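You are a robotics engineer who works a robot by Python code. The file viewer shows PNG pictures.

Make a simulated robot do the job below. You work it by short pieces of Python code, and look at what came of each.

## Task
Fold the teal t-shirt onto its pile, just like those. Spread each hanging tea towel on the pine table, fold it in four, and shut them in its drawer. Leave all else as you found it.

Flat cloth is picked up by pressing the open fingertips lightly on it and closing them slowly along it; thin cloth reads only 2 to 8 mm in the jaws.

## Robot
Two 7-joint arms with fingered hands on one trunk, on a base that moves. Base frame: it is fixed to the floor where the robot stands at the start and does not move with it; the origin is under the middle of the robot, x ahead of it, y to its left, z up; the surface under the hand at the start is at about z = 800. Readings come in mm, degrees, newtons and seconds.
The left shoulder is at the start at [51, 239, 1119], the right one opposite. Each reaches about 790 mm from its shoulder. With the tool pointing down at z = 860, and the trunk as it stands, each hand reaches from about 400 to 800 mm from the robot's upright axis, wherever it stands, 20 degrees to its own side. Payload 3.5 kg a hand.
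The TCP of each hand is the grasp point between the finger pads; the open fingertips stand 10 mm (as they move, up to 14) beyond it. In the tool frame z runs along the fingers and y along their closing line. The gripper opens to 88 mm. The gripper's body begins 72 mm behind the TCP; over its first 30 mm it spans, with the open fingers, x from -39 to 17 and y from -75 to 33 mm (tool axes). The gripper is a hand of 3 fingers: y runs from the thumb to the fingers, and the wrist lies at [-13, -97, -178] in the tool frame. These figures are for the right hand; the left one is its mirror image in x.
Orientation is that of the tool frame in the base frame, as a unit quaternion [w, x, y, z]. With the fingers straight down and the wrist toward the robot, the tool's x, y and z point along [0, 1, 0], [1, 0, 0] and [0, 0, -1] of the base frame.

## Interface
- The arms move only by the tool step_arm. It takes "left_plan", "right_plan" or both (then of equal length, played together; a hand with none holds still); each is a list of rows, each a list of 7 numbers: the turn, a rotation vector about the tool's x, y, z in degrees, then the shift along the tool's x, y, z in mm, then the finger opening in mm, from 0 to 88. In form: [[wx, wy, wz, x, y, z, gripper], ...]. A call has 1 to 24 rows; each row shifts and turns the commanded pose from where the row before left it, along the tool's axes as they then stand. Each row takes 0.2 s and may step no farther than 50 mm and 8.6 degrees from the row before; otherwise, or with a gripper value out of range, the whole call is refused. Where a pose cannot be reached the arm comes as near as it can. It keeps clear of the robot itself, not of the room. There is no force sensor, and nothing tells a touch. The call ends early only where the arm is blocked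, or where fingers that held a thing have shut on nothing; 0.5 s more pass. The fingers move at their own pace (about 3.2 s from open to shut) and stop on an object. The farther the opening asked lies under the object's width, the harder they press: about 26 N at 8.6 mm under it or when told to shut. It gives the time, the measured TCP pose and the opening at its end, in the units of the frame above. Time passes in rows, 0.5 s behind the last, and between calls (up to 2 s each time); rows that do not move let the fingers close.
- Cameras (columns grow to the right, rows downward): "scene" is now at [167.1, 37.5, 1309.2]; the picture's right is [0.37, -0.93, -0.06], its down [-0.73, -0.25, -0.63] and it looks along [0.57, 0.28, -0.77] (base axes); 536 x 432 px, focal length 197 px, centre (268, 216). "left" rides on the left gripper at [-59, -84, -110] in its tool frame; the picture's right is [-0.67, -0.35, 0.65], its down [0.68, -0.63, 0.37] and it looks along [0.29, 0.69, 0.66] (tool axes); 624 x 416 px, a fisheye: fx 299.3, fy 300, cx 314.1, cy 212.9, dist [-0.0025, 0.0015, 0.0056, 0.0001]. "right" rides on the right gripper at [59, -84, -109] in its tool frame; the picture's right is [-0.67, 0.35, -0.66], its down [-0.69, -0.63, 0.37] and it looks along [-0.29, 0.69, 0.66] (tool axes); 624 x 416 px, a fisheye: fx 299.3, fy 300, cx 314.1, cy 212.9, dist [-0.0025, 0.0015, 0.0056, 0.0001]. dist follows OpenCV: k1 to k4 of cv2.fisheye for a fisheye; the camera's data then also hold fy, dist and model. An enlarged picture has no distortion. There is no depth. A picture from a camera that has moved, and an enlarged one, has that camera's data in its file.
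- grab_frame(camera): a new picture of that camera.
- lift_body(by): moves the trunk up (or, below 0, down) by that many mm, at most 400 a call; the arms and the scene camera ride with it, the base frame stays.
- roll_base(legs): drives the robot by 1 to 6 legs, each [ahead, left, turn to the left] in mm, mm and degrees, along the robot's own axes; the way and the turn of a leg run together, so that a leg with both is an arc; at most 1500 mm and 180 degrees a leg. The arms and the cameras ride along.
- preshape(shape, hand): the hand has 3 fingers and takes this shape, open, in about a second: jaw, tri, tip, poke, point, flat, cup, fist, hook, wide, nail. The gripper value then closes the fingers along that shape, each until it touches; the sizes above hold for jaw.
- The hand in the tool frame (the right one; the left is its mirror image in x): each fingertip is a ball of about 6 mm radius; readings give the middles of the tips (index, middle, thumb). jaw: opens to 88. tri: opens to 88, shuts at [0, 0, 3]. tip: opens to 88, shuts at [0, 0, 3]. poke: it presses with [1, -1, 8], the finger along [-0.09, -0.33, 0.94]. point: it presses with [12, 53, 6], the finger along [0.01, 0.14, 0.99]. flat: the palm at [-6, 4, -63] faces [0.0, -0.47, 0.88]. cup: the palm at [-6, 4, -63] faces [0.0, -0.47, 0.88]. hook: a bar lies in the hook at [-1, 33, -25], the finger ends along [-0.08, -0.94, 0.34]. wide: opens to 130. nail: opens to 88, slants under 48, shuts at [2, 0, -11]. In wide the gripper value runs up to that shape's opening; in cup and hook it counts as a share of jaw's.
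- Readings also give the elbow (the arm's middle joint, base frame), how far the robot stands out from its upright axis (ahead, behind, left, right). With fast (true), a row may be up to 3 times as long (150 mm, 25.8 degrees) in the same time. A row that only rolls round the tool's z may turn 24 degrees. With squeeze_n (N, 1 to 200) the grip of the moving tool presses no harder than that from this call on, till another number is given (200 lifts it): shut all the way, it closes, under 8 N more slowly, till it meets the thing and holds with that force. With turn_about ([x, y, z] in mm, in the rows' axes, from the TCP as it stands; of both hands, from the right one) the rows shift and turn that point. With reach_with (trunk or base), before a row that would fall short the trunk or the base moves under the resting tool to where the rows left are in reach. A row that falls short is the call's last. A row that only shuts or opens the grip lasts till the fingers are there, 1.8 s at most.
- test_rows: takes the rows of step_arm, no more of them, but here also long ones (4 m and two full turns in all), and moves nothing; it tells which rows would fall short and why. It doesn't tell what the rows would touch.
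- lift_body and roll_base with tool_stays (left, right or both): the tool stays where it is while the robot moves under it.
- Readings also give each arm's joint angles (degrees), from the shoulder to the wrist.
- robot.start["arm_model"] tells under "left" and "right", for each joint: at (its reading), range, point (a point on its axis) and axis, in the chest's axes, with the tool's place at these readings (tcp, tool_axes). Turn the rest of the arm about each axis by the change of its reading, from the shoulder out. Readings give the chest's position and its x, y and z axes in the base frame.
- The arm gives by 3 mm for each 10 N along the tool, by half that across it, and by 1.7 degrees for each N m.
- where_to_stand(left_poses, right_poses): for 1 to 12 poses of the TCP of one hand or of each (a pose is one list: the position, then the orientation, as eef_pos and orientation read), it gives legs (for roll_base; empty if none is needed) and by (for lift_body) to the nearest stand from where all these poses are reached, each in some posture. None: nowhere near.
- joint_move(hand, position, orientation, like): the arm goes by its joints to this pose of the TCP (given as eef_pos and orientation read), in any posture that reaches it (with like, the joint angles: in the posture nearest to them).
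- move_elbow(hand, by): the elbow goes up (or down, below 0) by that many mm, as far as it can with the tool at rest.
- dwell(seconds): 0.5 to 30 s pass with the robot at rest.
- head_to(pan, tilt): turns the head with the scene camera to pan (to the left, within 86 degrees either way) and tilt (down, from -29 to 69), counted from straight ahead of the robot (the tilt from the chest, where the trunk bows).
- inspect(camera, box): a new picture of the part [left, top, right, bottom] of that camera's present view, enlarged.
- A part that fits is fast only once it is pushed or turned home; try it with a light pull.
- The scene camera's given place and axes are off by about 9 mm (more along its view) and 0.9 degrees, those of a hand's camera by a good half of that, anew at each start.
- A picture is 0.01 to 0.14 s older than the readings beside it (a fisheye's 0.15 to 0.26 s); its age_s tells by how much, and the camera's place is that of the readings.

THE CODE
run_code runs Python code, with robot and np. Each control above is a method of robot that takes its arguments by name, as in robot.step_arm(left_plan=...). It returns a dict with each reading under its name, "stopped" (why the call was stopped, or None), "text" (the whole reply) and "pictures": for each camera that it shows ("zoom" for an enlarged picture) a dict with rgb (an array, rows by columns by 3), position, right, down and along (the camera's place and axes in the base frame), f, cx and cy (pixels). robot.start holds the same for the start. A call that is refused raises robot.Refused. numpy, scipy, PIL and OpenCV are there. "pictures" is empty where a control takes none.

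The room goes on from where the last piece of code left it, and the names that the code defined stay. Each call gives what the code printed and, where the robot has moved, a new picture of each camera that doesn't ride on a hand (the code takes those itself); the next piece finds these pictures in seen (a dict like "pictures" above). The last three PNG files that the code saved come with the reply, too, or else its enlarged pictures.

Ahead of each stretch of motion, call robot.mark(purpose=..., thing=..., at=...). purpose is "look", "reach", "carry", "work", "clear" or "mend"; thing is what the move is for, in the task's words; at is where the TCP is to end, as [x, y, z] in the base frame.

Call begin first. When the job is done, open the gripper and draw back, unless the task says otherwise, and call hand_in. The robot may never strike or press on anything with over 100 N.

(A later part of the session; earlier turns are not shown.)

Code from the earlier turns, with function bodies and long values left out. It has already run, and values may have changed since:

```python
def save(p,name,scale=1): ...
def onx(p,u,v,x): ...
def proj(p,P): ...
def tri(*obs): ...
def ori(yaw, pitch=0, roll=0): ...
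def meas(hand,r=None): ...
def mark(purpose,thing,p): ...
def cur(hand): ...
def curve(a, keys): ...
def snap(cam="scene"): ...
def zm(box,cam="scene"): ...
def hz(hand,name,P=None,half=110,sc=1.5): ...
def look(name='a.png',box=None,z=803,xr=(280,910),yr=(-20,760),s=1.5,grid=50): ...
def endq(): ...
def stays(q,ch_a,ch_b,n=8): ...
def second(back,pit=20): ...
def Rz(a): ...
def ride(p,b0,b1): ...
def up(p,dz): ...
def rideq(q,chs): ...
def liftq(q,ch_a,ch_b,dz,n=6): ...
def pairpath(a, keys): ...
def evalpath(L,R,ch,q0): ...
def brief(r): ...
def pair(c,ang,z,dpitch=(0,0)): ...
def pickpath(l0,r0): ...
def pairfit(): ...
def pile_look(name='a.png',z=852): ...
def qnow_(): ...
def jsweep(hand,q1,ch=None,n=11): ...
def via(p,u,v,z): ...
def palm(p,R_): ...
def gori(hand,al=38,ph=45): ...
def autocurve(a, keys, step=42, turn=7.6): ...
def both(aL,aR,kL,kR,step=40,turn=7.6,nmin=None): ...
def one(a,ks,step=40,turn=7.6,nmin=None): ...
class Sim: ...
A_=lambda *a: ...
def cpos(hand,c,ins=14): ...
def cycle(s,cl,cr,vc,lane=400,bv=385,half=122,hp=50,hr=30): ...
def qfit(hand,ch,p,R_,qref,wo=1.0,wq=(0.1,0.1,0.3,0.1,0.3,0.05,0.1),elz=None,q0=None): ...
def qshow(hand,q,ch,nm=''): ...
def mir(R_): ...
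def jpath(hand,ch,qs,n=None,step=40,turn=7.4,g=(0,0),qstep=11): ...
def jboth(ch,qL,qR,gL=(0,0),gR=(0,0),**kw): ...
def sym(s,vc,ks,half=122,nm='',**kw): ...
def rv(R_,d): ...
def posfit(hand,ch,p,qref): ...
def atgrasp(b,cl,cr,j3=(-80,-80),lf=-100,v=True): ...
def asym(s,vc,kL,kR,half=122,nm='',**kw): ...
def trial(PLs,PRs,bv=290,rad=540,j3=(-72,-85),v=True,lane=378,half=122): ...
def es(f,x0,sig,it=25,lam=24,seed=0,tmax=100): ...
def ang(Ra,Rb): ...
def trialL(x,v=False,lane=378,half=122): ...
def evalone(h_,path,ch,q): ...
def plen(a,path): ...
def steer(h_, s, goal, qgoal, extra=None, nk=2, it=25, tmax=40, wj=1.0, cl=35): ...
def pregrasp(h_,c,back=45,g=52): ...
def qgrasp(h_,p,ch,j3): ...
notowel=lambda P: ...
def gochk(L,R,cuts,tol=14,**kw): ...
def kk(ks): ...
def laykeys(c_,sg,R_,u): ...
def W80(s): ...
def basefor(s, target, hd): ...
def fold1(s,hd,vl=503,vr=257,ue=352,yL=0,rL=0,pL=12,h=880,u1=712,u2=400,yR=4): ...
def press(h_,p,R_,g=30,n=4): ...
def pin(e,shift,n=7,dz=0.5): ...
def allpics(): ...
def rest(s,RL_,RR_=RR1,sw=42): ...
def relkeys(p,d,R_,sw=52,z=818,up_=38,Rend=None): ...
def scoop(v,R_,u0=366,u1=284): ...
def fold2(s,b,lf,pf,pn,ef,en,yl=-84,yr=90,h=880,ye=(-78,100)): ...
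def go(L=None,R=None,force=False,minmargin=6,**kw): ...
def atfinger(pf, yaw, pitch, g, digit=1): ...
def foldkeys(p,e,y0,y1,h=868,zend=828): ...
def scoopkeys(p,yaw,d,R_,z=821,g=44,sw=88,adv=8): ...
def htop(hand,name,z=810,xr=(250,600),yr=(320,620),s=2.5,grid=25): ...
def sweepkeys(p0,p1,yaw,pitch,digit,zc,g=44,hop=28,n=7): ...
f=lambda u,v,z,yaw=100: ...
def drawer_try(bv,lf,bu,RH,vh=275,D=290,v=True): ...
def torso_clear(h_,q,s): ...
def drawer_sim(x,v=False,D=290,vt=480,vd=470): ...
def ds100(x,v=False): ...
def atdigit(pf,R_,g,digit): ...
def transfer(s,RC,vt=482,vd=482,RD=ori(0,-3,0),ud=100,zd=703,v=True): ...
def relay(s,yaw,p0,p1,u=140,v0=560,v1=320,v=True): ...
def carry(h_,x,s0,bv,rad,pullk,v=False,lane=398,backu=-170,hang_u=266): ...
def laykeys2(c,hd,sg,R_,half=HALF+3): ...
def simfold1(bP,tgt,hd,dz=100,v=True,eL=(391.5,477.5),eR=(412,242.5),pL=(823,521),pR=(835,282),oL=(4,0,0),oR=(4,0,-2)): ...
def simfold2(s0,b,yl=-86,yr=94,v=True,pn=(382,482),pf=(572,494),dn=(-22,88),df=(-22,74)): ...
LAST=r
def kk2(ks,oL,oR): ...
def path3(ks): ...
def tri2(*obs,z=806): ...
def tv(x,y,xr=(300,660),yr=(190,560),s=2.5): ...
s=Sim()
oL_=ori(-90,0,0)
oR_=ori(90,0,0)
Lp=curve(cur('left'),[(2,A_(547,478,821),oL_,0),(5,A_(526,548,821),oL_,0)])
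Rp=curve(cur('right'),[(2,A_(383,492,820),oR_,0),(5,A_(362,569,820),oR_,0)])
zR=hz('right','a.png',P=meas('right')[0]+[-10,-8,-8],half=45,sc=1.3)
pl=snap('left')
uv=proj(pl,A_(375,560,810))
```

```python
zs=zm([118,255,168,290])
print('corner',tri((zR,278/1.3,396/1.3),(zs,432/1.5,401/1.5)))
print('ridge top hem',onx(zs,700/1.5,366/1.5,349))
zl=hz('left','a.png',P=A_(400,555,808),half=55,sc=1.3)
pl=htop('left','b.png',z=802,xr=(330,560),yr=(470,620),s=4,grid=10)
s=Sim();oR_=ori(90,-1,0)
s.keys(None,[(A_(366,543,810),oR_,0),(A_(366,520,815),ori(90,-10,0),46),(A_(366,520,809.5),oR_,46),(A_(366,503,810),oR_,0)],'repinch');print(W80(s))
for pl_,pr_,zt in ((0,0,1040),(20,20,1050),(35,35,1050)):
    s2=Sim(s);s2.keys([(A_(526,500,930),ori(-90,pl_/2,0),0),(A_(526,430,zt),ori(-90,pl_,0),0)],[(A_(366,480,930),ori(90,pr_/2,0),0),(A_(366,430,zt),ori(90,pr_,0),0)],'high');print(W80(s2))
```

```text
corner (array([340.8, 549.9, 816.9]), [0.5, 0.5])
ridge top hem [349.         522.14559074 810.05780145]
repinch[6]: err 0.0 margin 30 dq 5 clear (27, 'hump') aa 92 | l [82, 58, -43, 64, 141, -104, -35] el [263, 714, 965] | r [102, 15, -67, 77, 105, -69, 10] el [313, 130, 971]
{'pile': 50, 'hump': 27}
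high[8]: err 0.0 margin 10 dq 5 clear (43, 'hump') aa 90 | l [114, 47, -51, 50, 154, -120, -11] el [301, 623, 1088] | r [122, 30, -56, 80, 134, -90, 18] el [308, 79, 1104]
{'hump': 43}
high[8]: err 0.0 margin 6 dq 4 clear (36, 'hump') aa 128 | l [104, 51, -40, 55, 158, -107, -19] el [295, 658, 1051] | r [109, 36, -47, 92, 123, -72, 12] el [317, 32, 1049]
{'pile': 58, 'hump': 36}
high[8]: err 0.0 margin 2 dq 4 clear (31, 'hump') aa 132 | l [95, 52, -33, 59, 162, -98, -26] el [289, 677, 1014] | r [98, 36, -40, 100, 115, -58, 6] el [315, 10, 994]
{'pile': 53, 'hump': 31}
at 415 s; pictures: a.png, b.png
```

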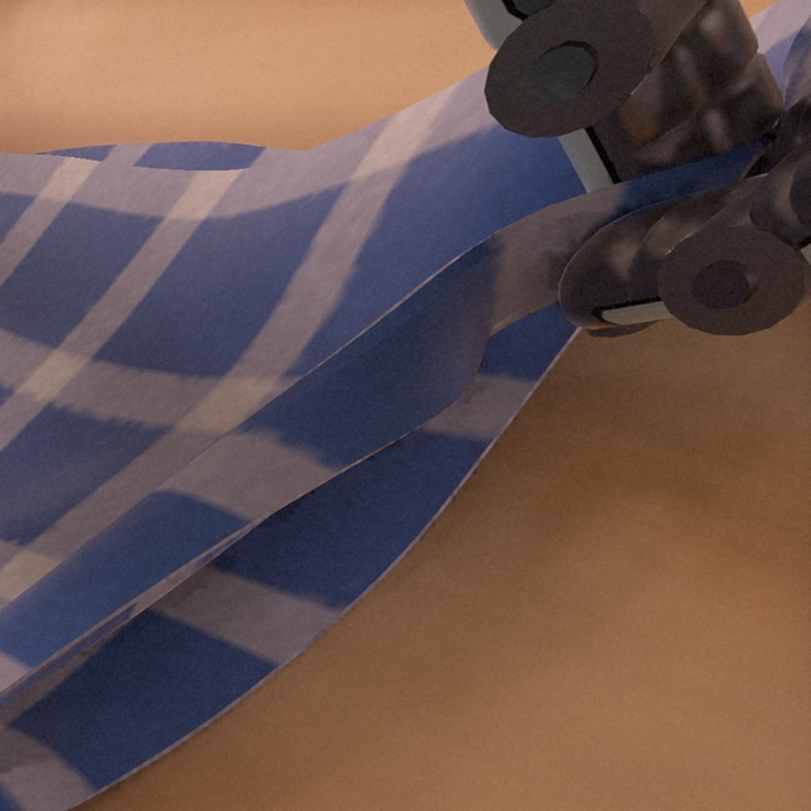

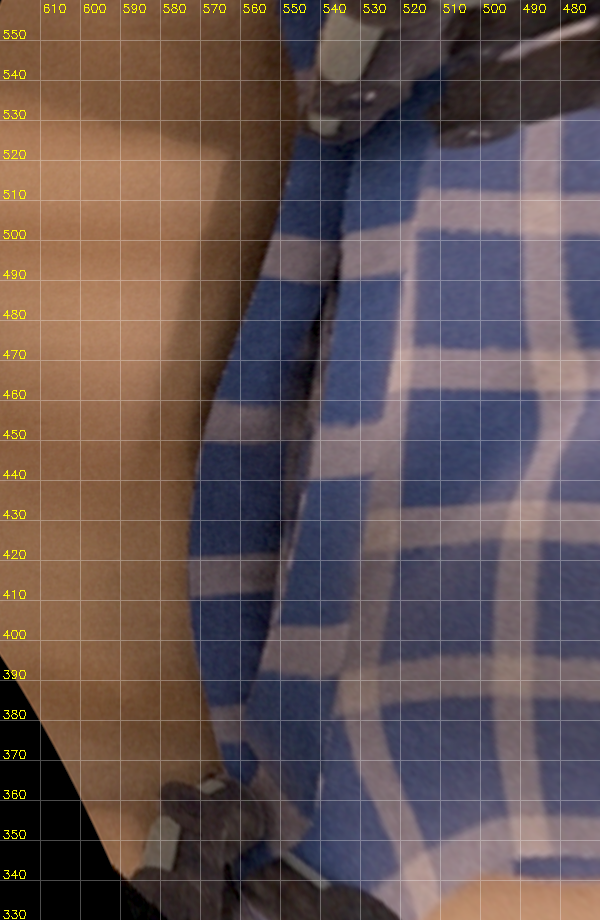

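```python
pf=A_(368,558.5,808)
def atf(pf,R_,g): return (np.array(pf,float)-R_@A_(0,g/2+6,3),R_,g)
k1=atf(pf+[0,0,8],ori(90,-2,0),0);k2=atf(pf,ori(90,-4,0),0);k3=atf(pf,ori(90,-10,0),48);k4=atf(pf-[0,0,1],ori(90,-1,0),48)
Rp=curve(cur('right'),[(2,)+k1,(1,)+k2,(9,)+k3,(2,)+k4]);s=Sim();s.arms(None,Rp);print(k4[0])
mark('mend','blue tea towel: near corner, bottom layer not caught',k4[0])
go(None,Rp);print(LAST['right_fingertips'])
zR=hz('right','a.png',half=70,sc=1.2);save(zm([112,250,172,290]),'b.png',1.5);zl=hz('left','c.png',P=A_(390,545,808),half=55,sc=1.2)
```

```text
arms[14]: err 0.0 margin 26 dq 5 clear (32, 'hump') aa 78 | l [82, 58, -43, 64, 141, -104, -35] el [263, 714, 965] | r [104, 10, -67, 70, 105, -69, 8] el [306, 158, 972]
[368.         528.55692636 810.52311528]
t 418.0 stopped None | base [-118.  307.] -0.2 chest [ -42.  307. 1006.] tilt 19.4
  left [526.7 547.8 821.2] ypr [-90.    0.2  -0. ] open 4.3 elbow [259. 716. 962.] q [82, 57, -43, 64, 141, -104, -36] ('err', array([ 0.7, -0.2,  0.2]))
  right [367.6 528.  811.3] ypr [89.7 -1.2 -0.3] open 46.6 elbow [306. 155. 979.] q [105, 11, -68, 72, 105, -69, 10] ('err', array([-0.4, -0.6,  0.8]))
  >> ["right joints allow a turn about the tool's z of: [70.0, -40.0]"]
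[[4.5, 29.9, 2.9], [-9.0, 29.5, 2.9], [-1.3, -30.5, 2.6]]
at 418 s; pictures: scene, a.png, b.png, c.png
```

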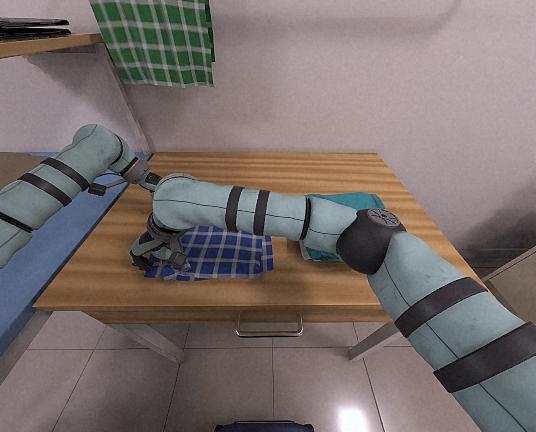

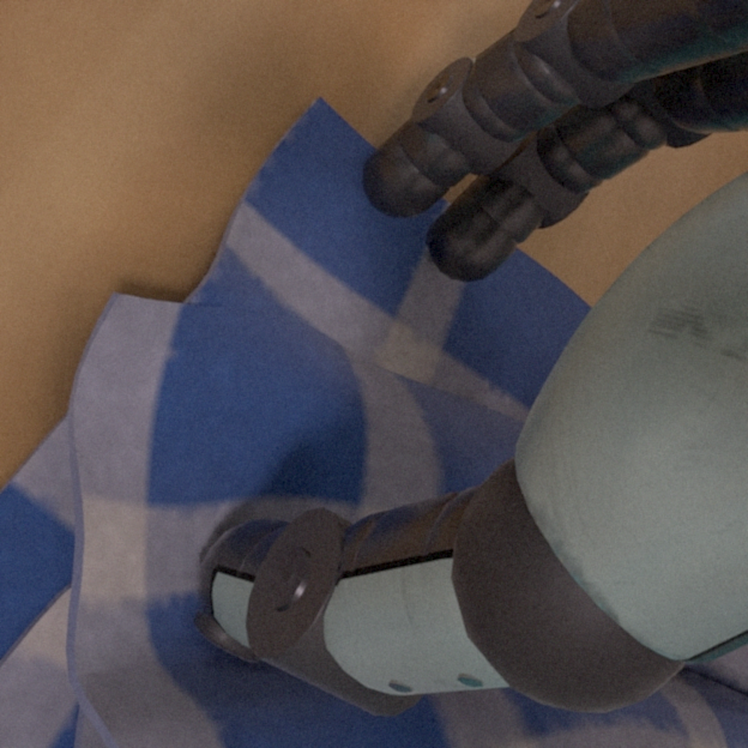

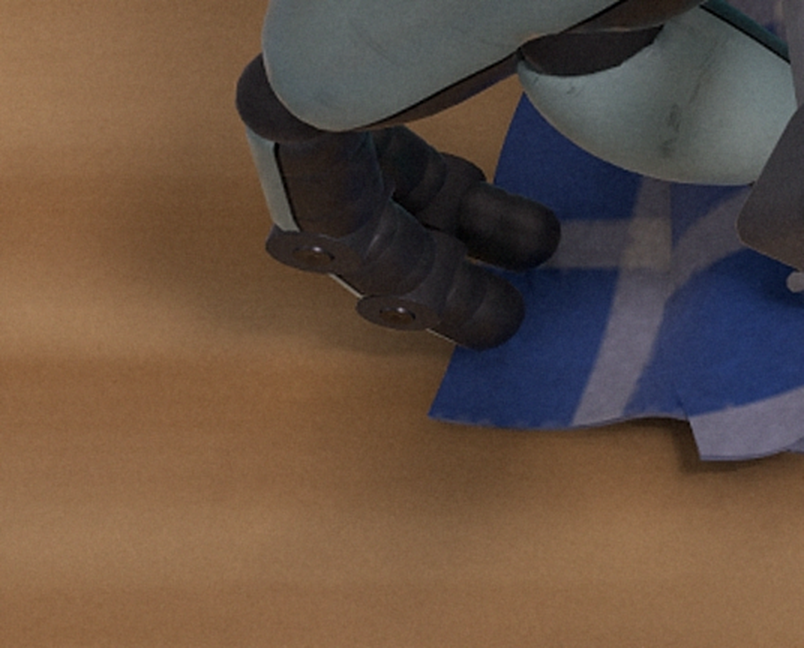

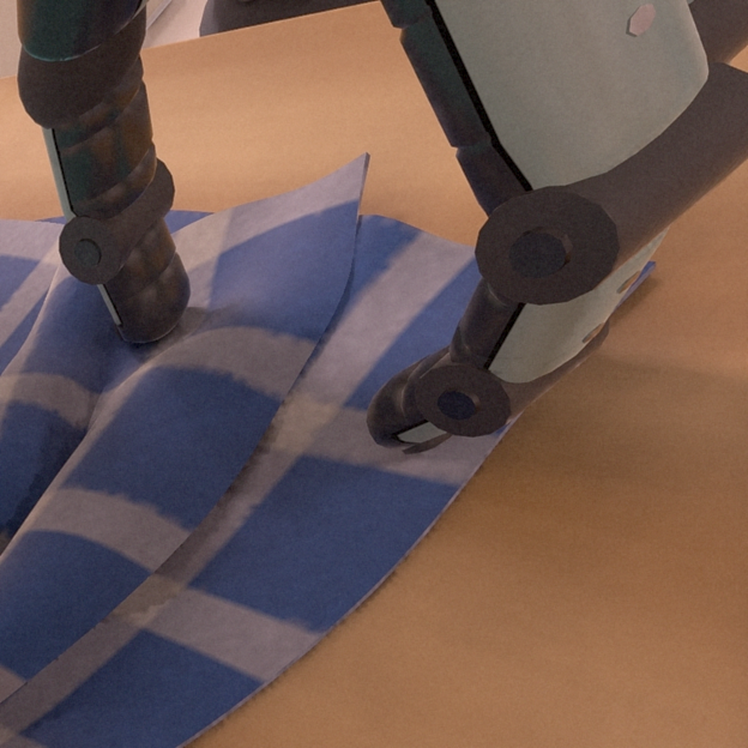

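```python
q1_=look('a.png',xr=(280,640),yr=(230,620),s=2.4,z=804,grid=25)
pl=htop('left','b.png',z=804,xr=(280,640),yr=(230,620),s=2.4,grid=25);save(pl,'c.png',1.7)
```

```text
at 418 s; pictures: a.png, b.png, c.png
```

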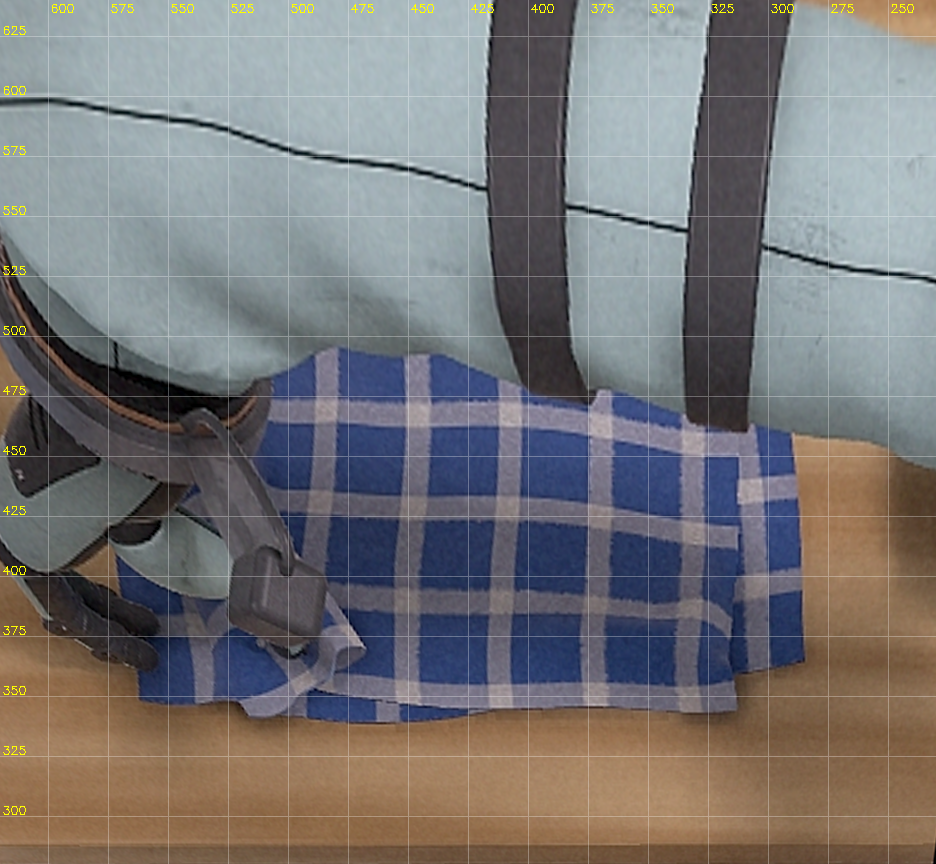

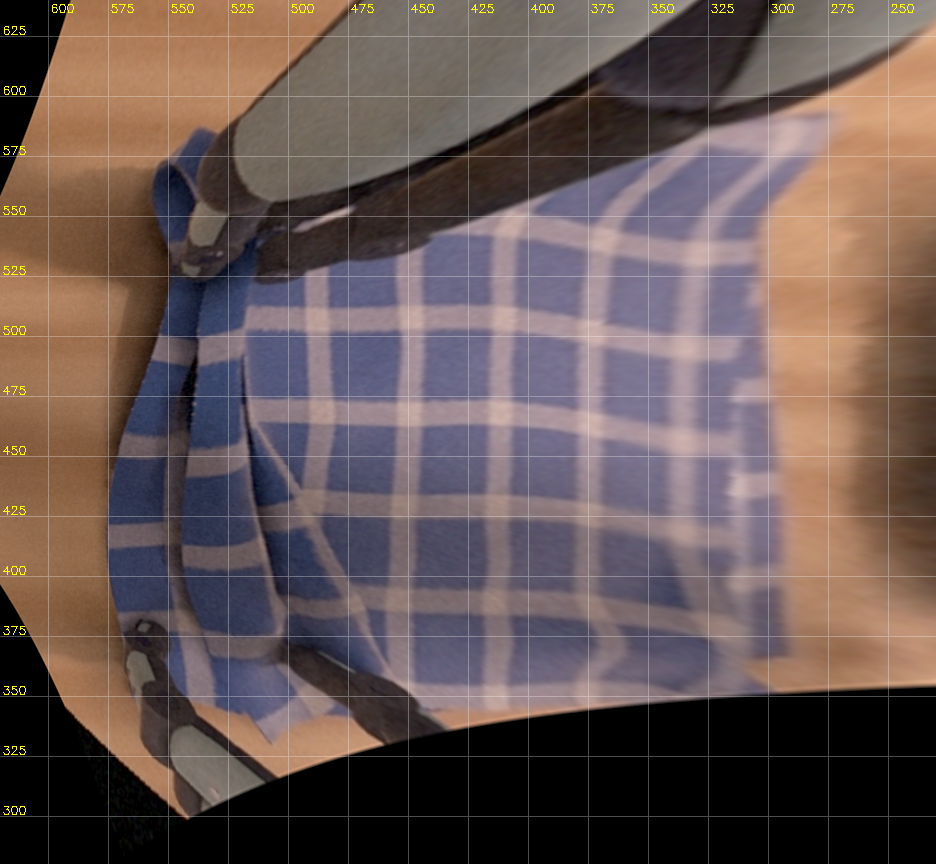

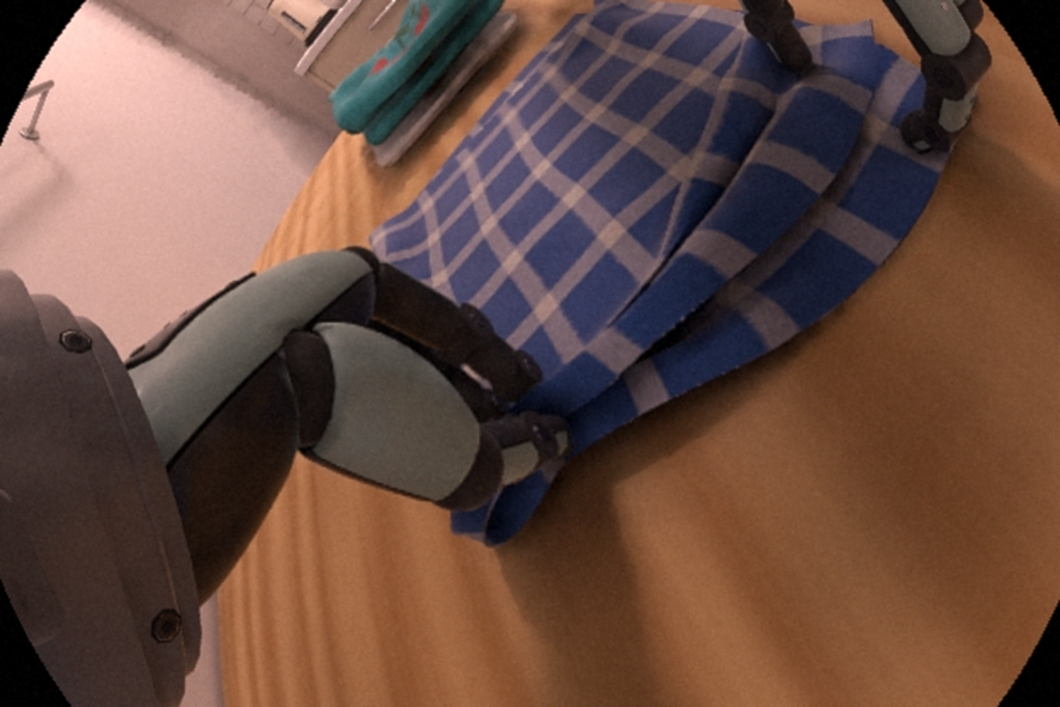

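```python
pf=A_(368,558.5,807.5)
Rp=curve(cur('right'),[(3,)+atf(pf+[0,0,2],ori(90,-24,0),50),(7,)+atf(pf+[0,0,2],ori(90,-22,0),88),(3,)+atf(pf,ori(90,-3.5,0),88),(8,)+atf(pf,ori(90,-5,0),48)])
# keep the fingertips truly still during the turns
a=cur('right');ks=[(3,-22,50,2),(7,-20,88,2),(3,-3.5,88,0),(8,-5,48,0)];Rp=[];p0,g0,d0=-1,48,0
for n,pt,g,dz in ks:
    for t in np.arange(1,n+1)/n: Rp.append(atf(pf+[0,0,d0+(dz-d0)*t],ori(90,p0+(pt-p0)*t,0),g0+(g-g0)*t))
    p0,g0,d0=pt,g,dz
s=Sim();s.arms(None,Rp);print(W80(s),np.array(s.e['Q']['right'])[:,3].min())
mark('mend','blue tea towel: near corner, bottom layer not caught',Rp[-1][0])
go(None,Rp);print(LAST['right_fingertips'])
zR=hz('right','a.png',half=80,sc=1.2);q1_=look('b.png',xr=(300,480),yr=(400,620),s=4,z=804,grid=25);zl=hz('left','c.png',P=A_(390,525,808),half=55,sc=1.2)
```

```text
arms[21]: err 0.0 margin 18 dq 11 clear (39, 'hump') aa 62 | l [82, 57, -43, 64, 141, -104, -36] el [263, 714, 964] | r [107, 8, -69, 67, 109, -72, 9] el [304, 171, 987]
{'hump': 39} 44.047591949851906
right hand would fall short: row 3 (row 3: the arm would meet the robot's body; short by 2.0 mm and 3.0 degrees; another posture of the arm reaches the last pose; with reach_with the robot looks for a place from which the rows are in reach)
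Traceback (most recent call last):
  File "code238", line 10, in <module>
    go(None,Rp);print(LAST['right_fingertips'])
    ~~^^^^^^^^^
  File "code138", line 8, in go
    if not test(L,R,False): raise RuntimeError('dry run failed, not moved')
                            ^^^^^^^^^^^^^^^^^^^^^^^^^^^^^^^^^^^^^^^^^^^^^^^
RuntimeError: dry run failed, not moved
at 418 s; pictures: scene
```

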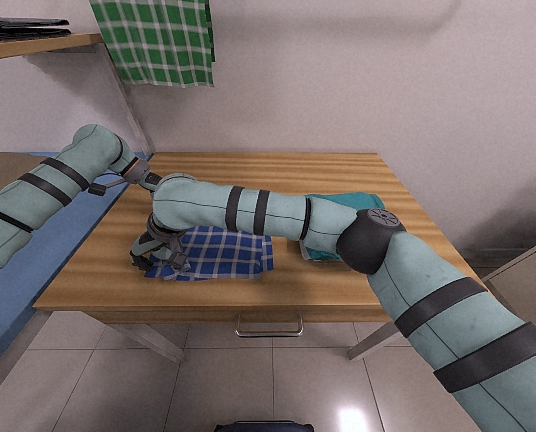

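```python
ks=[(2,-5,50,26),(7,-5,88,26),(3,-3.5,88,0),(8,-5,48,0)];Rp=[];p0,g0,d0=-1,48,0
for n,pt,g,dz in ks:
    for t in np.arange(1,n+1)/n: Rp.append(atf(pf+[0,0,d0+(dz-d0)*t],ori(90,p0+(pt-p0)*t,0),g0+(g-g0)*t))
    p0,g0,d0=pt,g,dz
s=Sim();s.arms(None,Rp);print(W80(s))
go(None,Rp);print(LAST['right_fingertips'])
zR=hz('right','a.png',half=80,sc=1.2);q1_=look('b.png',xr=(300,480),yr=(400,620),s=4,z=804,grid=25);zl=hz('left','c.png',P=A_(390,525,808),half=55,sc=1.2)
```

```text
arms[20]: err 0.0 margin 31 dq 3 clear (39, 'hump') aa 95 | l [82, 57, -43, 64, 141, -104, -36] el [263, 714, 964] | r [107, 8, -69, 67, 109, -73, 9] el [303, 171, 986]
{'hump': 39}
t 422.5 stopped None | base [-118.  307.] -0.2 chest [ -42.  308. 1006.] tilt 19.5
  left [526.7 548.1 821.1] ypr [-90.    0.2  -0. ] open 4.3 elbow [259. 716. 962.] q [82, 57, -43, 64, 141, -104, -36] ('err', array([0.7, 0.1, 0.1]))
  right [367.4 528.2 812.9] ypr [90.  -5.2  0. ] open 38.9 elbow [303. 169. 987.] q [107, 9, -68, 69, 108, -73, 10] ('err', array([-0.6, -0.7, -0.2]))
  >> ["right joints allow a turn about the tool's z of: [60.0, -30.0]"]
[[5.5, 28.1, 2.5], [-8.6, 28.1, 2.2], [-0.4, -28.3, 2.6]]
at 423 s; pictures: scene, a.png, b.png, c.png
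```

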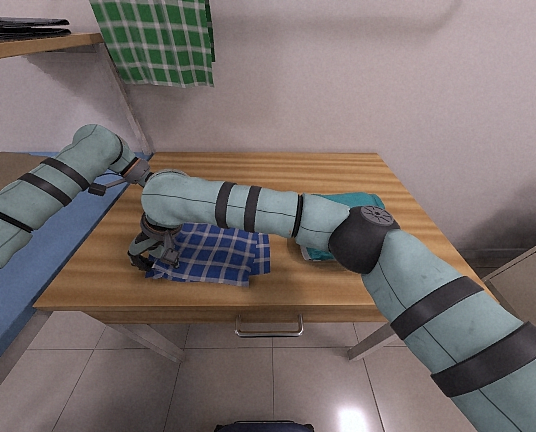

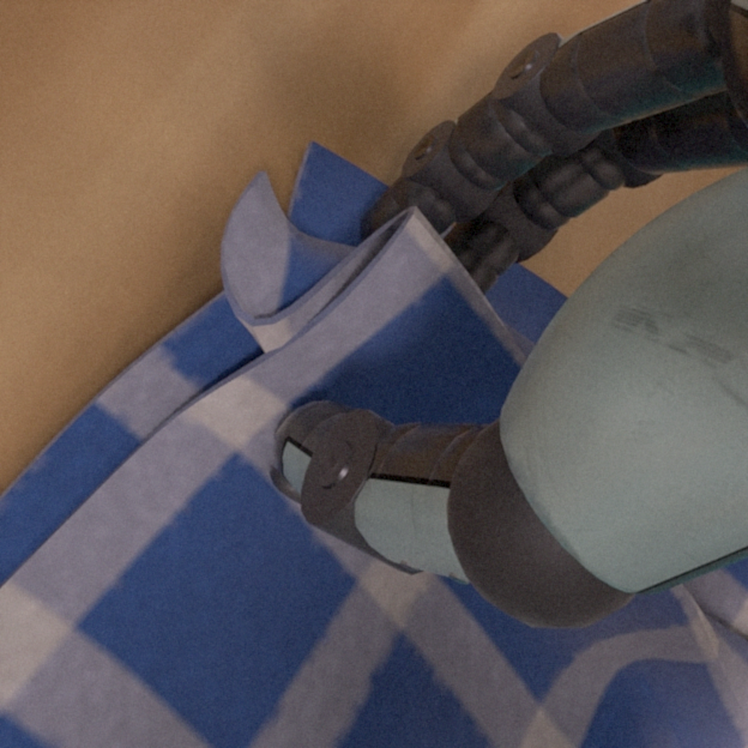

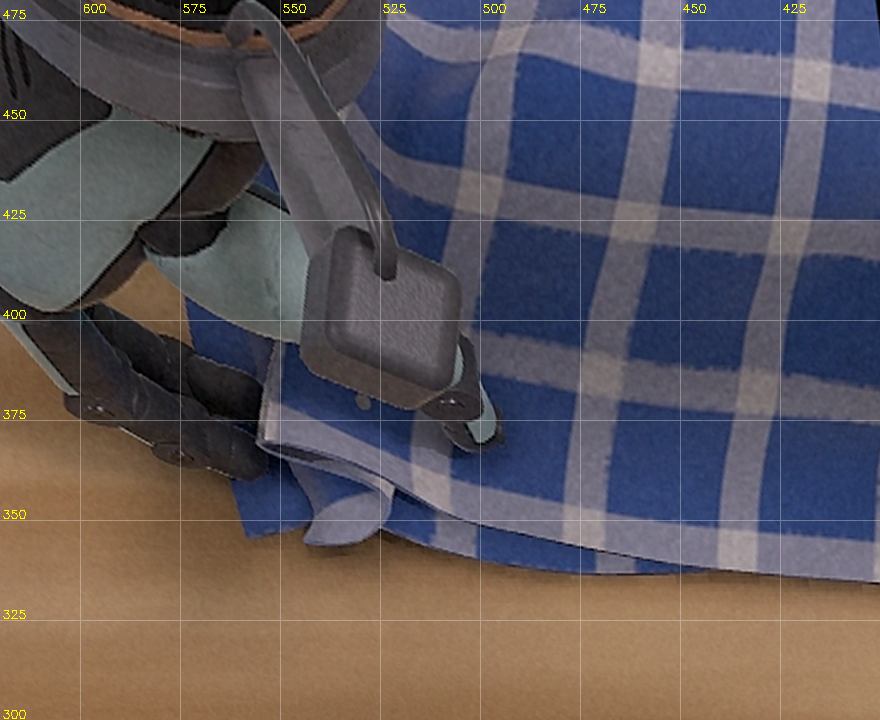

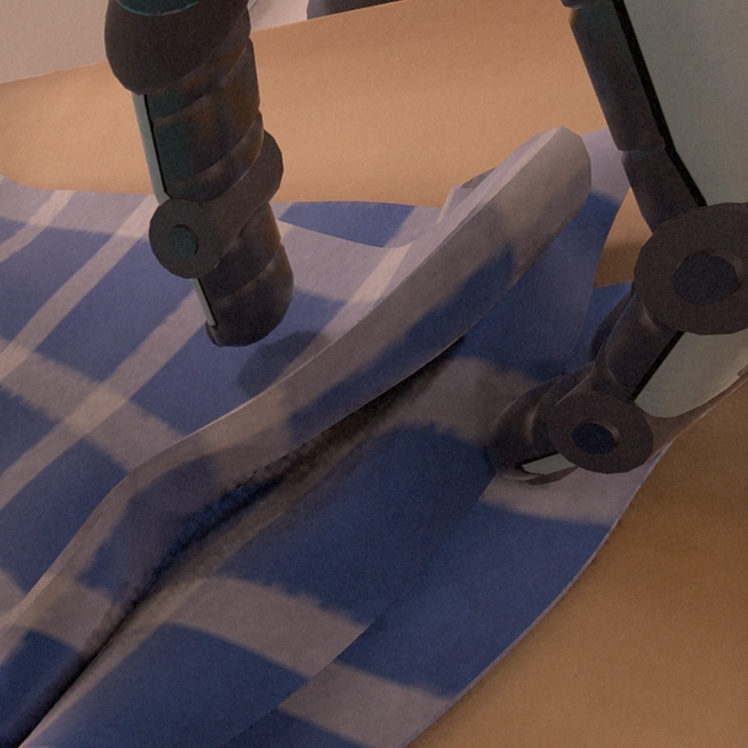

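```python
q1_=look('a.png',xr=(280,640),yr=(230,620),s=2.4,z=804,grid=25)
pl=htop('left','b.png',z=804,xr=(280,640),yr=(230,620),s=2.4,grid=25);save(pl,'c.png',1.7)
```

```text
at 423 s; pictures: a.png, b.png, c.png
```

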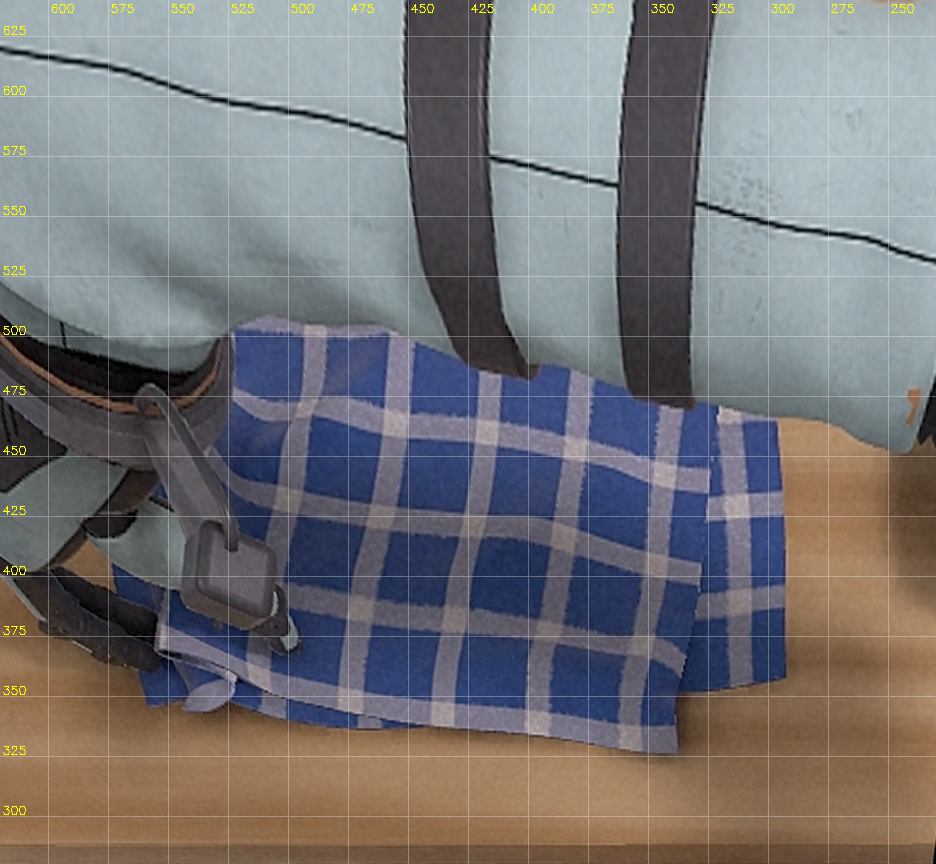

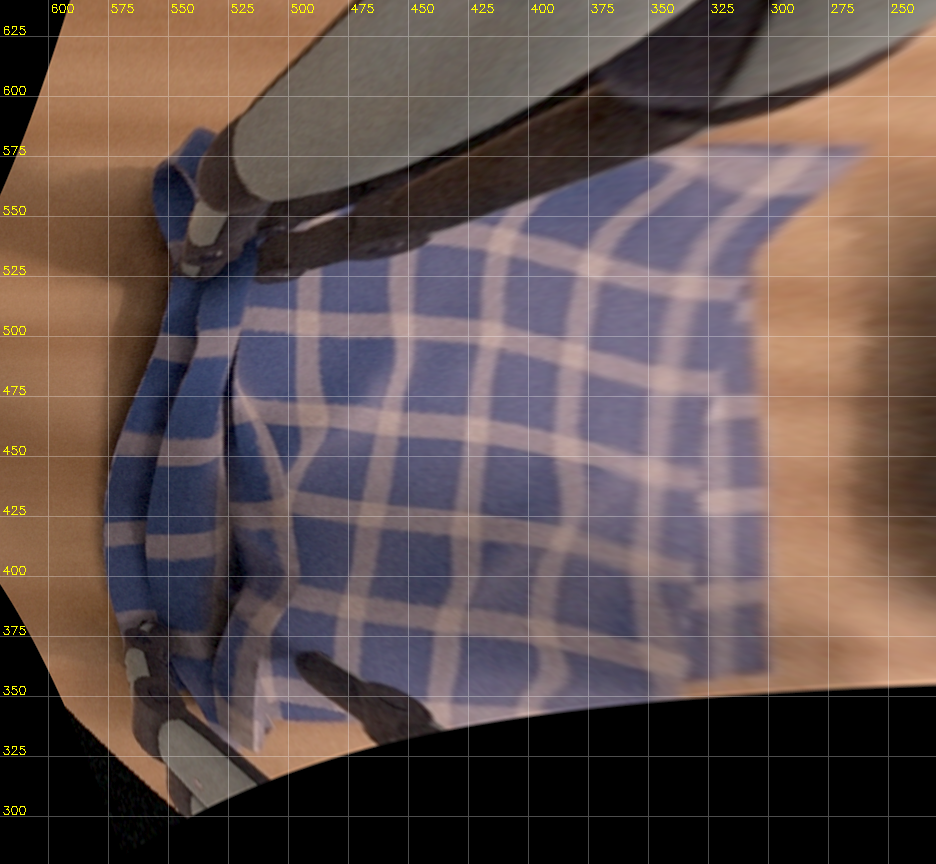

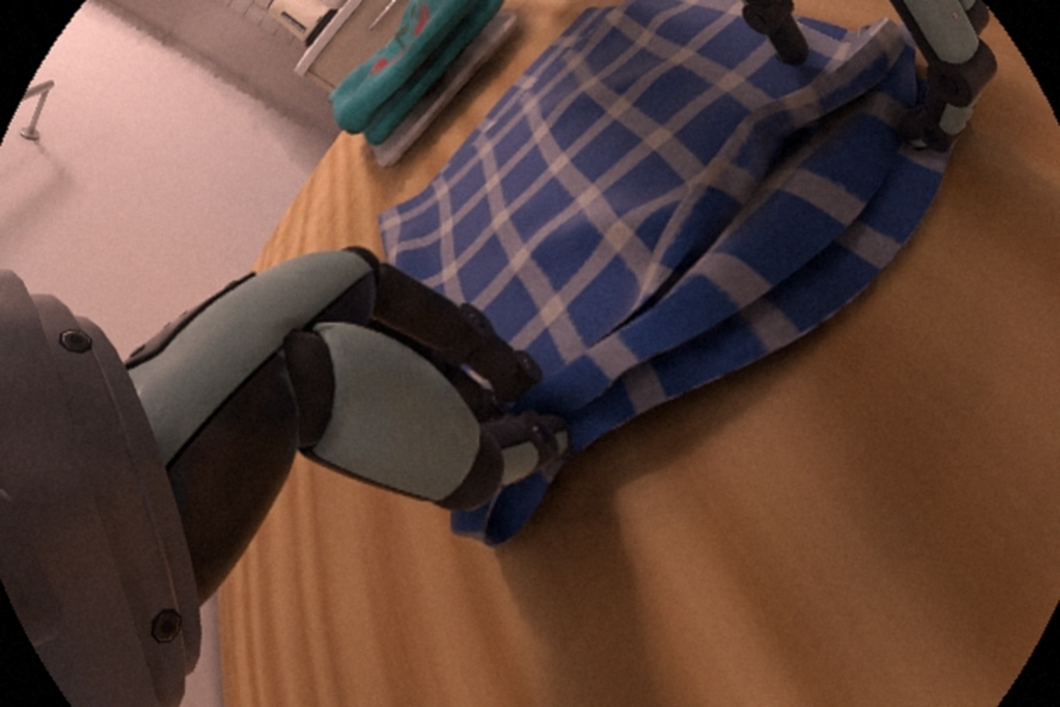

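```python
zs=zm([112,245,182,290]);save(zs,'a.png',1.5);zl=hz('left','b.png',P=A_(390,540,812),half=50,sc=1.2)
for yw,pt,rl in ((-80,10,0),(-60,10,0),(-40,12,0),(-20,12,5),(-100,10,0)):
  for b in (None,(-180,300,0)):
    s=Sim(v=False)
    s.keys([(A_(526,548,812),ori(-90,2,0),0),(A_(526,562,812),ori(-90,2,0),36),(A_(515,562,865),ori(-88,2,0),30)],[(A_(368,528,815),ori(90,-4,0),46),(A_(368,520,870),ori(90,-4,0),40),(A_(380,400,870),ori(90,-8,0),24)])
    if b: s.body(b)
    R_=ori(yw,pt,rl);s.keys([atdigit((400,550,862),R_,12,-1),atdigit((380,549,809),R_,12,-1)],[atf((342,360,840),ori(90,-10,0),22),atf((342,360,808),ori(90,-10,0),22)]);W=W80(s)
    s.keys(None,[atf((370,323,809.5),ori(90,-10,0),22)])
    print((yw,pt,rl),b,W,W80(s),{k:round(float(x)) for k,x in s.worst.items()});qshow('left',s.q['left'],s.ch())
```

```text
(-80, 10, 0) None {'post2': 27, 'hump': 44} {'pile': 45, 'hump': 47} {'err': 0, 'margin': 18, 'dq': 19, 'clear': 27, 'aa': 103}
 l [49, 82, -28, 110, 138, -69, -32] p [382, 538, 814] ypr [-80.  10.   0.] z [ 0.03 -0.17 -0.98] y [ 0.17 -0.97  0.17] el [131, 819, 966] (27, 'upper', 'post2')
(-80, 10, 0) (-180, 300, 0) {'post2': 14, 'bluetop': 58} {'pile': 45} {'err': 0, 'margin': 18, 'dq': 14, 'clear': 14, 'aa': 103}
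 l [60, 72, -33, 94, 139, -79, -33] p [382, 538, 814] ypr [-80.  10.   0.] z [ 0.03 -0.17 -0.98] y [ 0.17 -0.97  0.17] el [113, 785, 945] (14, 'upper', 'post2')
(-60, 10, 0) None {'shelf': 58, 'post2': 11, 'hump': 44} {'pile': 45, 'hump': 47} {'err': 0, 'margin': 18, 'dq': 18, 'clear': 11, 'aa': 103}
 l [46, 90, -30, 120, 119, -47, -14] p [386, 539, 814] ypr [-60.  10.  -0.] z [ 0.09 -0.15 -0.98] y [ 0.49 -0.85  0.17] el [107, 830, 999] (11, 'upper', 'post2')
(-60, 10, 0) (-180, 300, 0) {'post2': -10} {'pile': 45} {'err': 0, 'margin': 18, 'dq': 10, 'clear': -10, 'aa': 103}
 l [56, 79, -34, 105, 121, -58, -15] p [386, 539, 814] ypr [-60.  10.   0.] z [ 0.09 -0.15 -0.98] y [ 0.49 -0.85  0.17] el [88, 803, 964] (-10, 'upper', 'post2')
(-40, 12, 0) None {'shelf': 29, 'post2': 4, 'hump': 44} {'pile': 45, 'hump': 47} {'err': 0, 'margin': 14, 'dq': 14, 'clear': 4, 'aa': 103}
 l [47, 97, -36, 130, 83, -35, 29] p [389, 542, 814] ypr [-40.  12.  -0.] z [ 0.16 -0.13 -0.98] y [ 0.75 -0.63  0.21] el [94, 832, 1028] (4, 'upper', 'post2')
(-40, 12, 0) (-180, 300, 0) {'post2': -24, 'flour': 54} {'pile': 45} {'err': 0, 'margin': 18, 'dq': 12, 'clear': -24, 'aa': 103}
 l [56, 86, -39, 116, 93, -43, 18] p [389, 542, 814] ypr [-40.  12.  -0.] z [ 0.16 -0.13 -0.98] y [ 0.75 -0.63  0.21] el [71, 813, 990] (-24, 'upper', 'post2')
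(-20, 12, 5) None {'shelf': 36, 'post2': 16, 'hump': 44} {'pile': 45, 'hump': 47} {'err': 0, 'margin': 5, 'dq': 16, 'clear': 16, 'aa': 103}
 l [53, 92, -41, 139, 58, -63, 78] p [390, 545, 814] ypr [-20.  12.   5.] z [ 0.22  0.01 -0.97] y [ 0.92 -0.33  0.21] el [114, 827, 1013] (16, 'upper', 'post2')
(-20, 12, 5) (-180, 300, 0) {'shelf': 59, 'post2': -14} {'pile': 45} {'err': 0, 'margin': 18, 'dq': 15, 'clear': -14, 'aa': 103}
 l [61, 85, -45, 126, 63, -61, 67] p [390, 545, 814] ypr [-20.  12.   5.] z [ 0.22  0.01 -0.97] y [ 0.92 -0.33  0.21] el [83, 808, 991] (-14, 'upper', 'post2')
(-100, 10, 0) None {'post2': 50, 'bluetop': 55, 'hump': 44} {'pile': 45, 'hump': 47} {'err': 0, 'margin': 7, 'dq': 16, 'clear': 42, 'aa': 103}
 l [56, 75, -31, 101, 151, -91, -41] p [378, 538, 814] ypr [-100.   10.    0.] z [-0.03 -0.17 -0.98] y [-0.17 -0.97  0.17] el [163, 800, 948] (50, 'upper', 'post2')
(-100, 10, 0) (-180, 300, 0) {'post2': 42} {'pile': 45} {'err': 0, 'margin': 6, 'dq': 8, 'clear': 42, 'aa': 103}
 l [67, 66, -36, 83, 152, -101, -42] p [378, 538, 814] ypr [-100.   10.    0.] z [-0.03 -0.17 -0.98] y [-0.17 -0.97  0.17] el [145, 760, 939] (42, 'upper', 'post2')
at 423 s; pictures: a.png, b.png
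```

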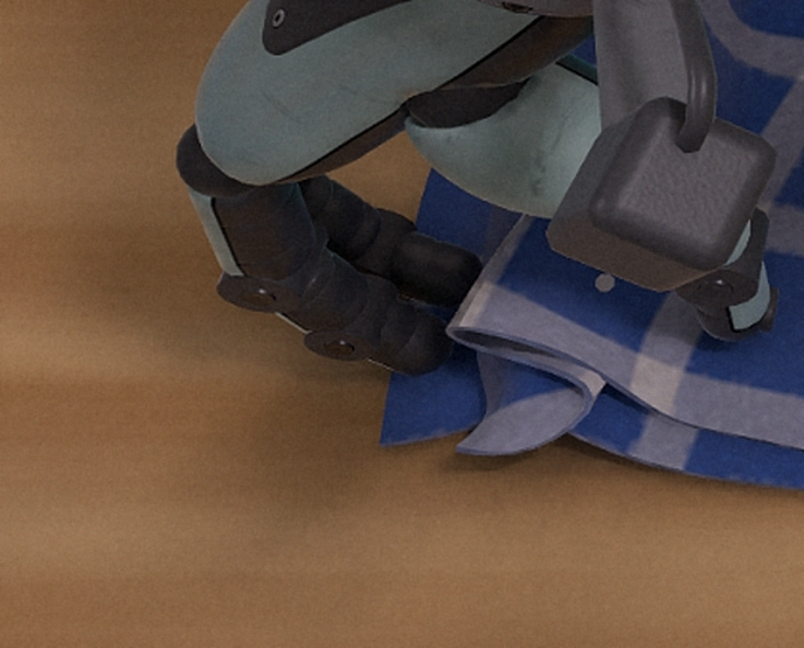

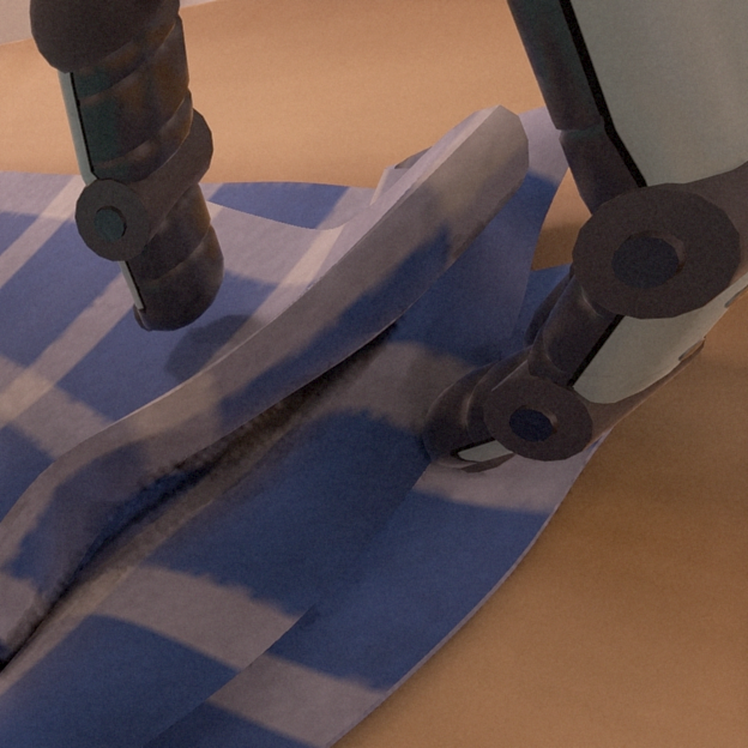

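```python
oL_=ori(-90,1,0)
Lp=curve(cur('left'),[(2,A_(526,549,813.5),oL_,0),(8,A_(526,569,813.5),oL_,40),(2,A_(522,569,858),ori(-91,3,0),40),(5,A_(440,548,866),ori(-95,10,0),20)])
Rp=curve(cur('right'),[(1,A_(368,531,822),ori(90,-5,0),48),(2,A_(368,531,868),ori(90,-5,0),48),(7,A_(345,350,866),ori(90,-10,0),24),(7,A_(345,350,866),ori(90,-10,0),24)])
s=Sim();s.arms(Lp,Rp);print(W80(s))
mark('mend','blue tea towel: top layer slid askew',Rp[-1][0])
go(Lp,Rp)
q1_=look('a.png',xr=(280,640),yr=(230,620),s=2.4,z=804,grid=25)
pl=htop('left','b.png',z=804,xr=(300,600),yr=(430,620),s=3,grid=25);pr=htop('right','c.png',z=804,xr=(290,500),yr=(260,460),s=3.5,grid=25)
```

```text
arms[17]: err 0.0 margin 9 dq 9 clear (49, 'hump') aa 97 | l [70, 71, -35, 87, 155, -99, -35] el [202, 777, 967] | r [105, 41, -66, 105, 119, -83, 20] el [314, 4, 1023]
{'hump': 49}
t 426.7 stopped None | base [-118.  307.] -0.2 chest [ -42.  307. 1006.] tilt 19.4
  left [439.7 548.4 866.3] ypr [-95.   10.2  -0. ] open 20.4 elbow [199. 778. 965.] q [70, 71, -33, 87, 154, -100, -34] ('err', array([-0.3,  0.4,  0.3]))
  right [344.4 349.6 866.1] ypr [ 90.2 -10.   -0.1] open 24.5 elbow [ 309.    1. 1028.] q [105, 42, -66, 106, 119, -82, 20] ('err', array([-0.6, -0.4,  0.1]))
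  >> ["left joints allow a turn about the tool's z of: [20.0, -160.0]", "right joints allow a turn about the tool's z of: [130.0, -60.0]"]
at 427 s; pictures: scene, a.png, b.png, c.png
```

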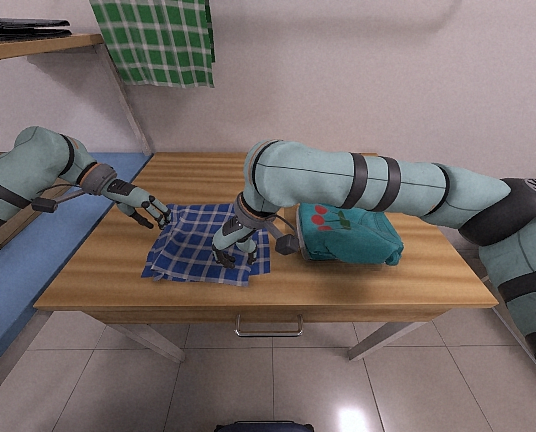

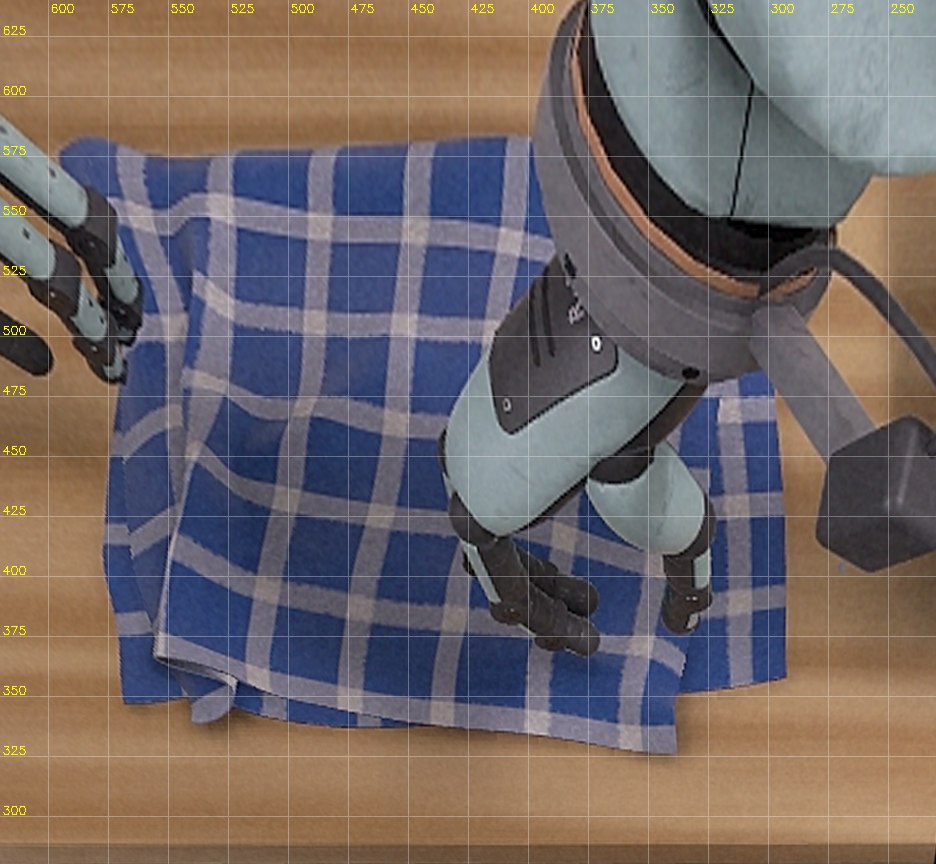

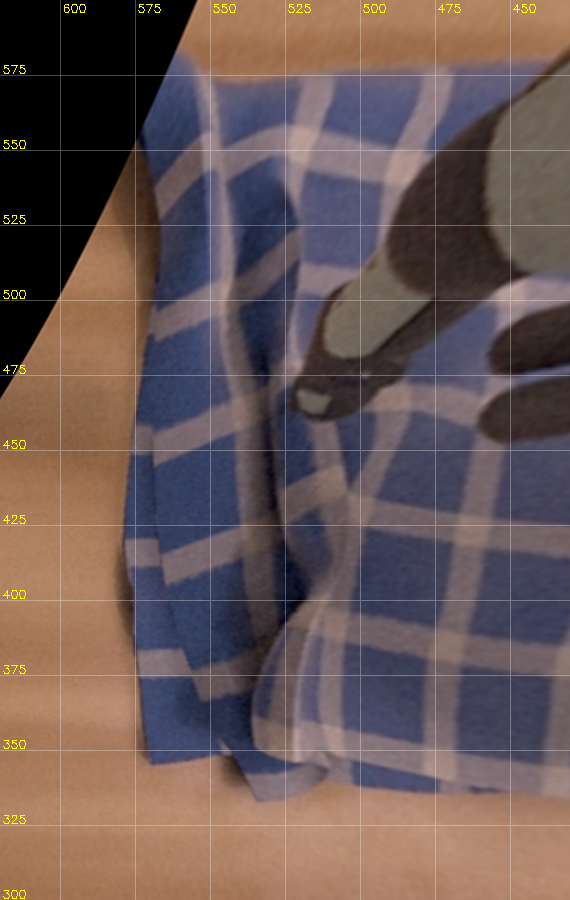

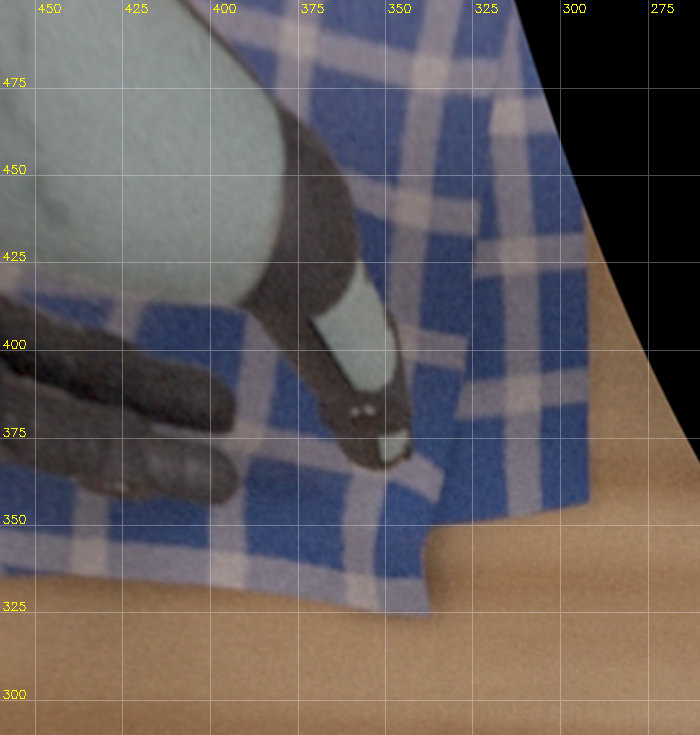

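```python
def atfL(pf,R_,g): return (np.array(pf,float)-R_@A_(2,g/2+6,3),R_,g)
oL_=ori(-95,10,0)
Lp=curve(cur('left'),[(3,)+atfL((397,556,835),oL_,8),(3,)+atfL((396,552,809),oL_,8),(5,)+atfL((396,552,809),oL_,8)])
Rp=curve(cur('right'),[(3,)+atf((339,361,828),ori(90,-10,0),24),(3,)+atf((339,361,808),ori(90,-10,0),24),(5,)+atf((352,341,809),ori(95,-10,0),24)])
s=Sim();s.arms(Lp,Rp);print(W80(s))
go(Lp,Rp)
q1_=look('a.png',xr=(280,640),yr=(230,620),s=2.4,z=804,grid=25)
zl=hz('left','b.png',half=100,sc=1.1);pr=htop('right','c.png',z=804,xr=(290,500),yr=(260,460),s=3.5,grid=25)
```

```text
arms[11]: err 0.0 margin 10 dq 6 clear (45, 'post2') aa 223 | l [54, 75, -29, 97, 150, -91, -42] el [157, 803, 946] | r [97, 43, -67, 106, 116, -80, 10] el [307, -18, 988]
{'pile': 60, 'post2': 45, 'bluetop': 52, 'hump': 46}
t 430.0 stopped None | base [-118.  307.] -0.2 chest [ -43.  307. 1006.] tilt 19.4
  left [395.  562.  812.5] ypr [-95.1  10.2  -0. ] open 7.7 elbow [154. 805. 950.] q [56, 76, -30, 98, 151, -90, -42] ('err', array([ 0.1, -0.5,  2.3]))
  right [353.6 323.6 815.1] ypr [ 94.8 -10.    0.1] open 24.5 elbow [304. -19. 990.] q [97, 44, -66, 106, 116, -80, 10] ('err', array([ 0.1, -0.2,  0. ]))
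  >> ["left joints allow a turn about the tool's z of: [30.0, -150.0]", "right joints allow a turn about the tool's z of: [130.0, -70.0]"]
at 430 s; pictures: scene, a.png, b.png, c.png
```

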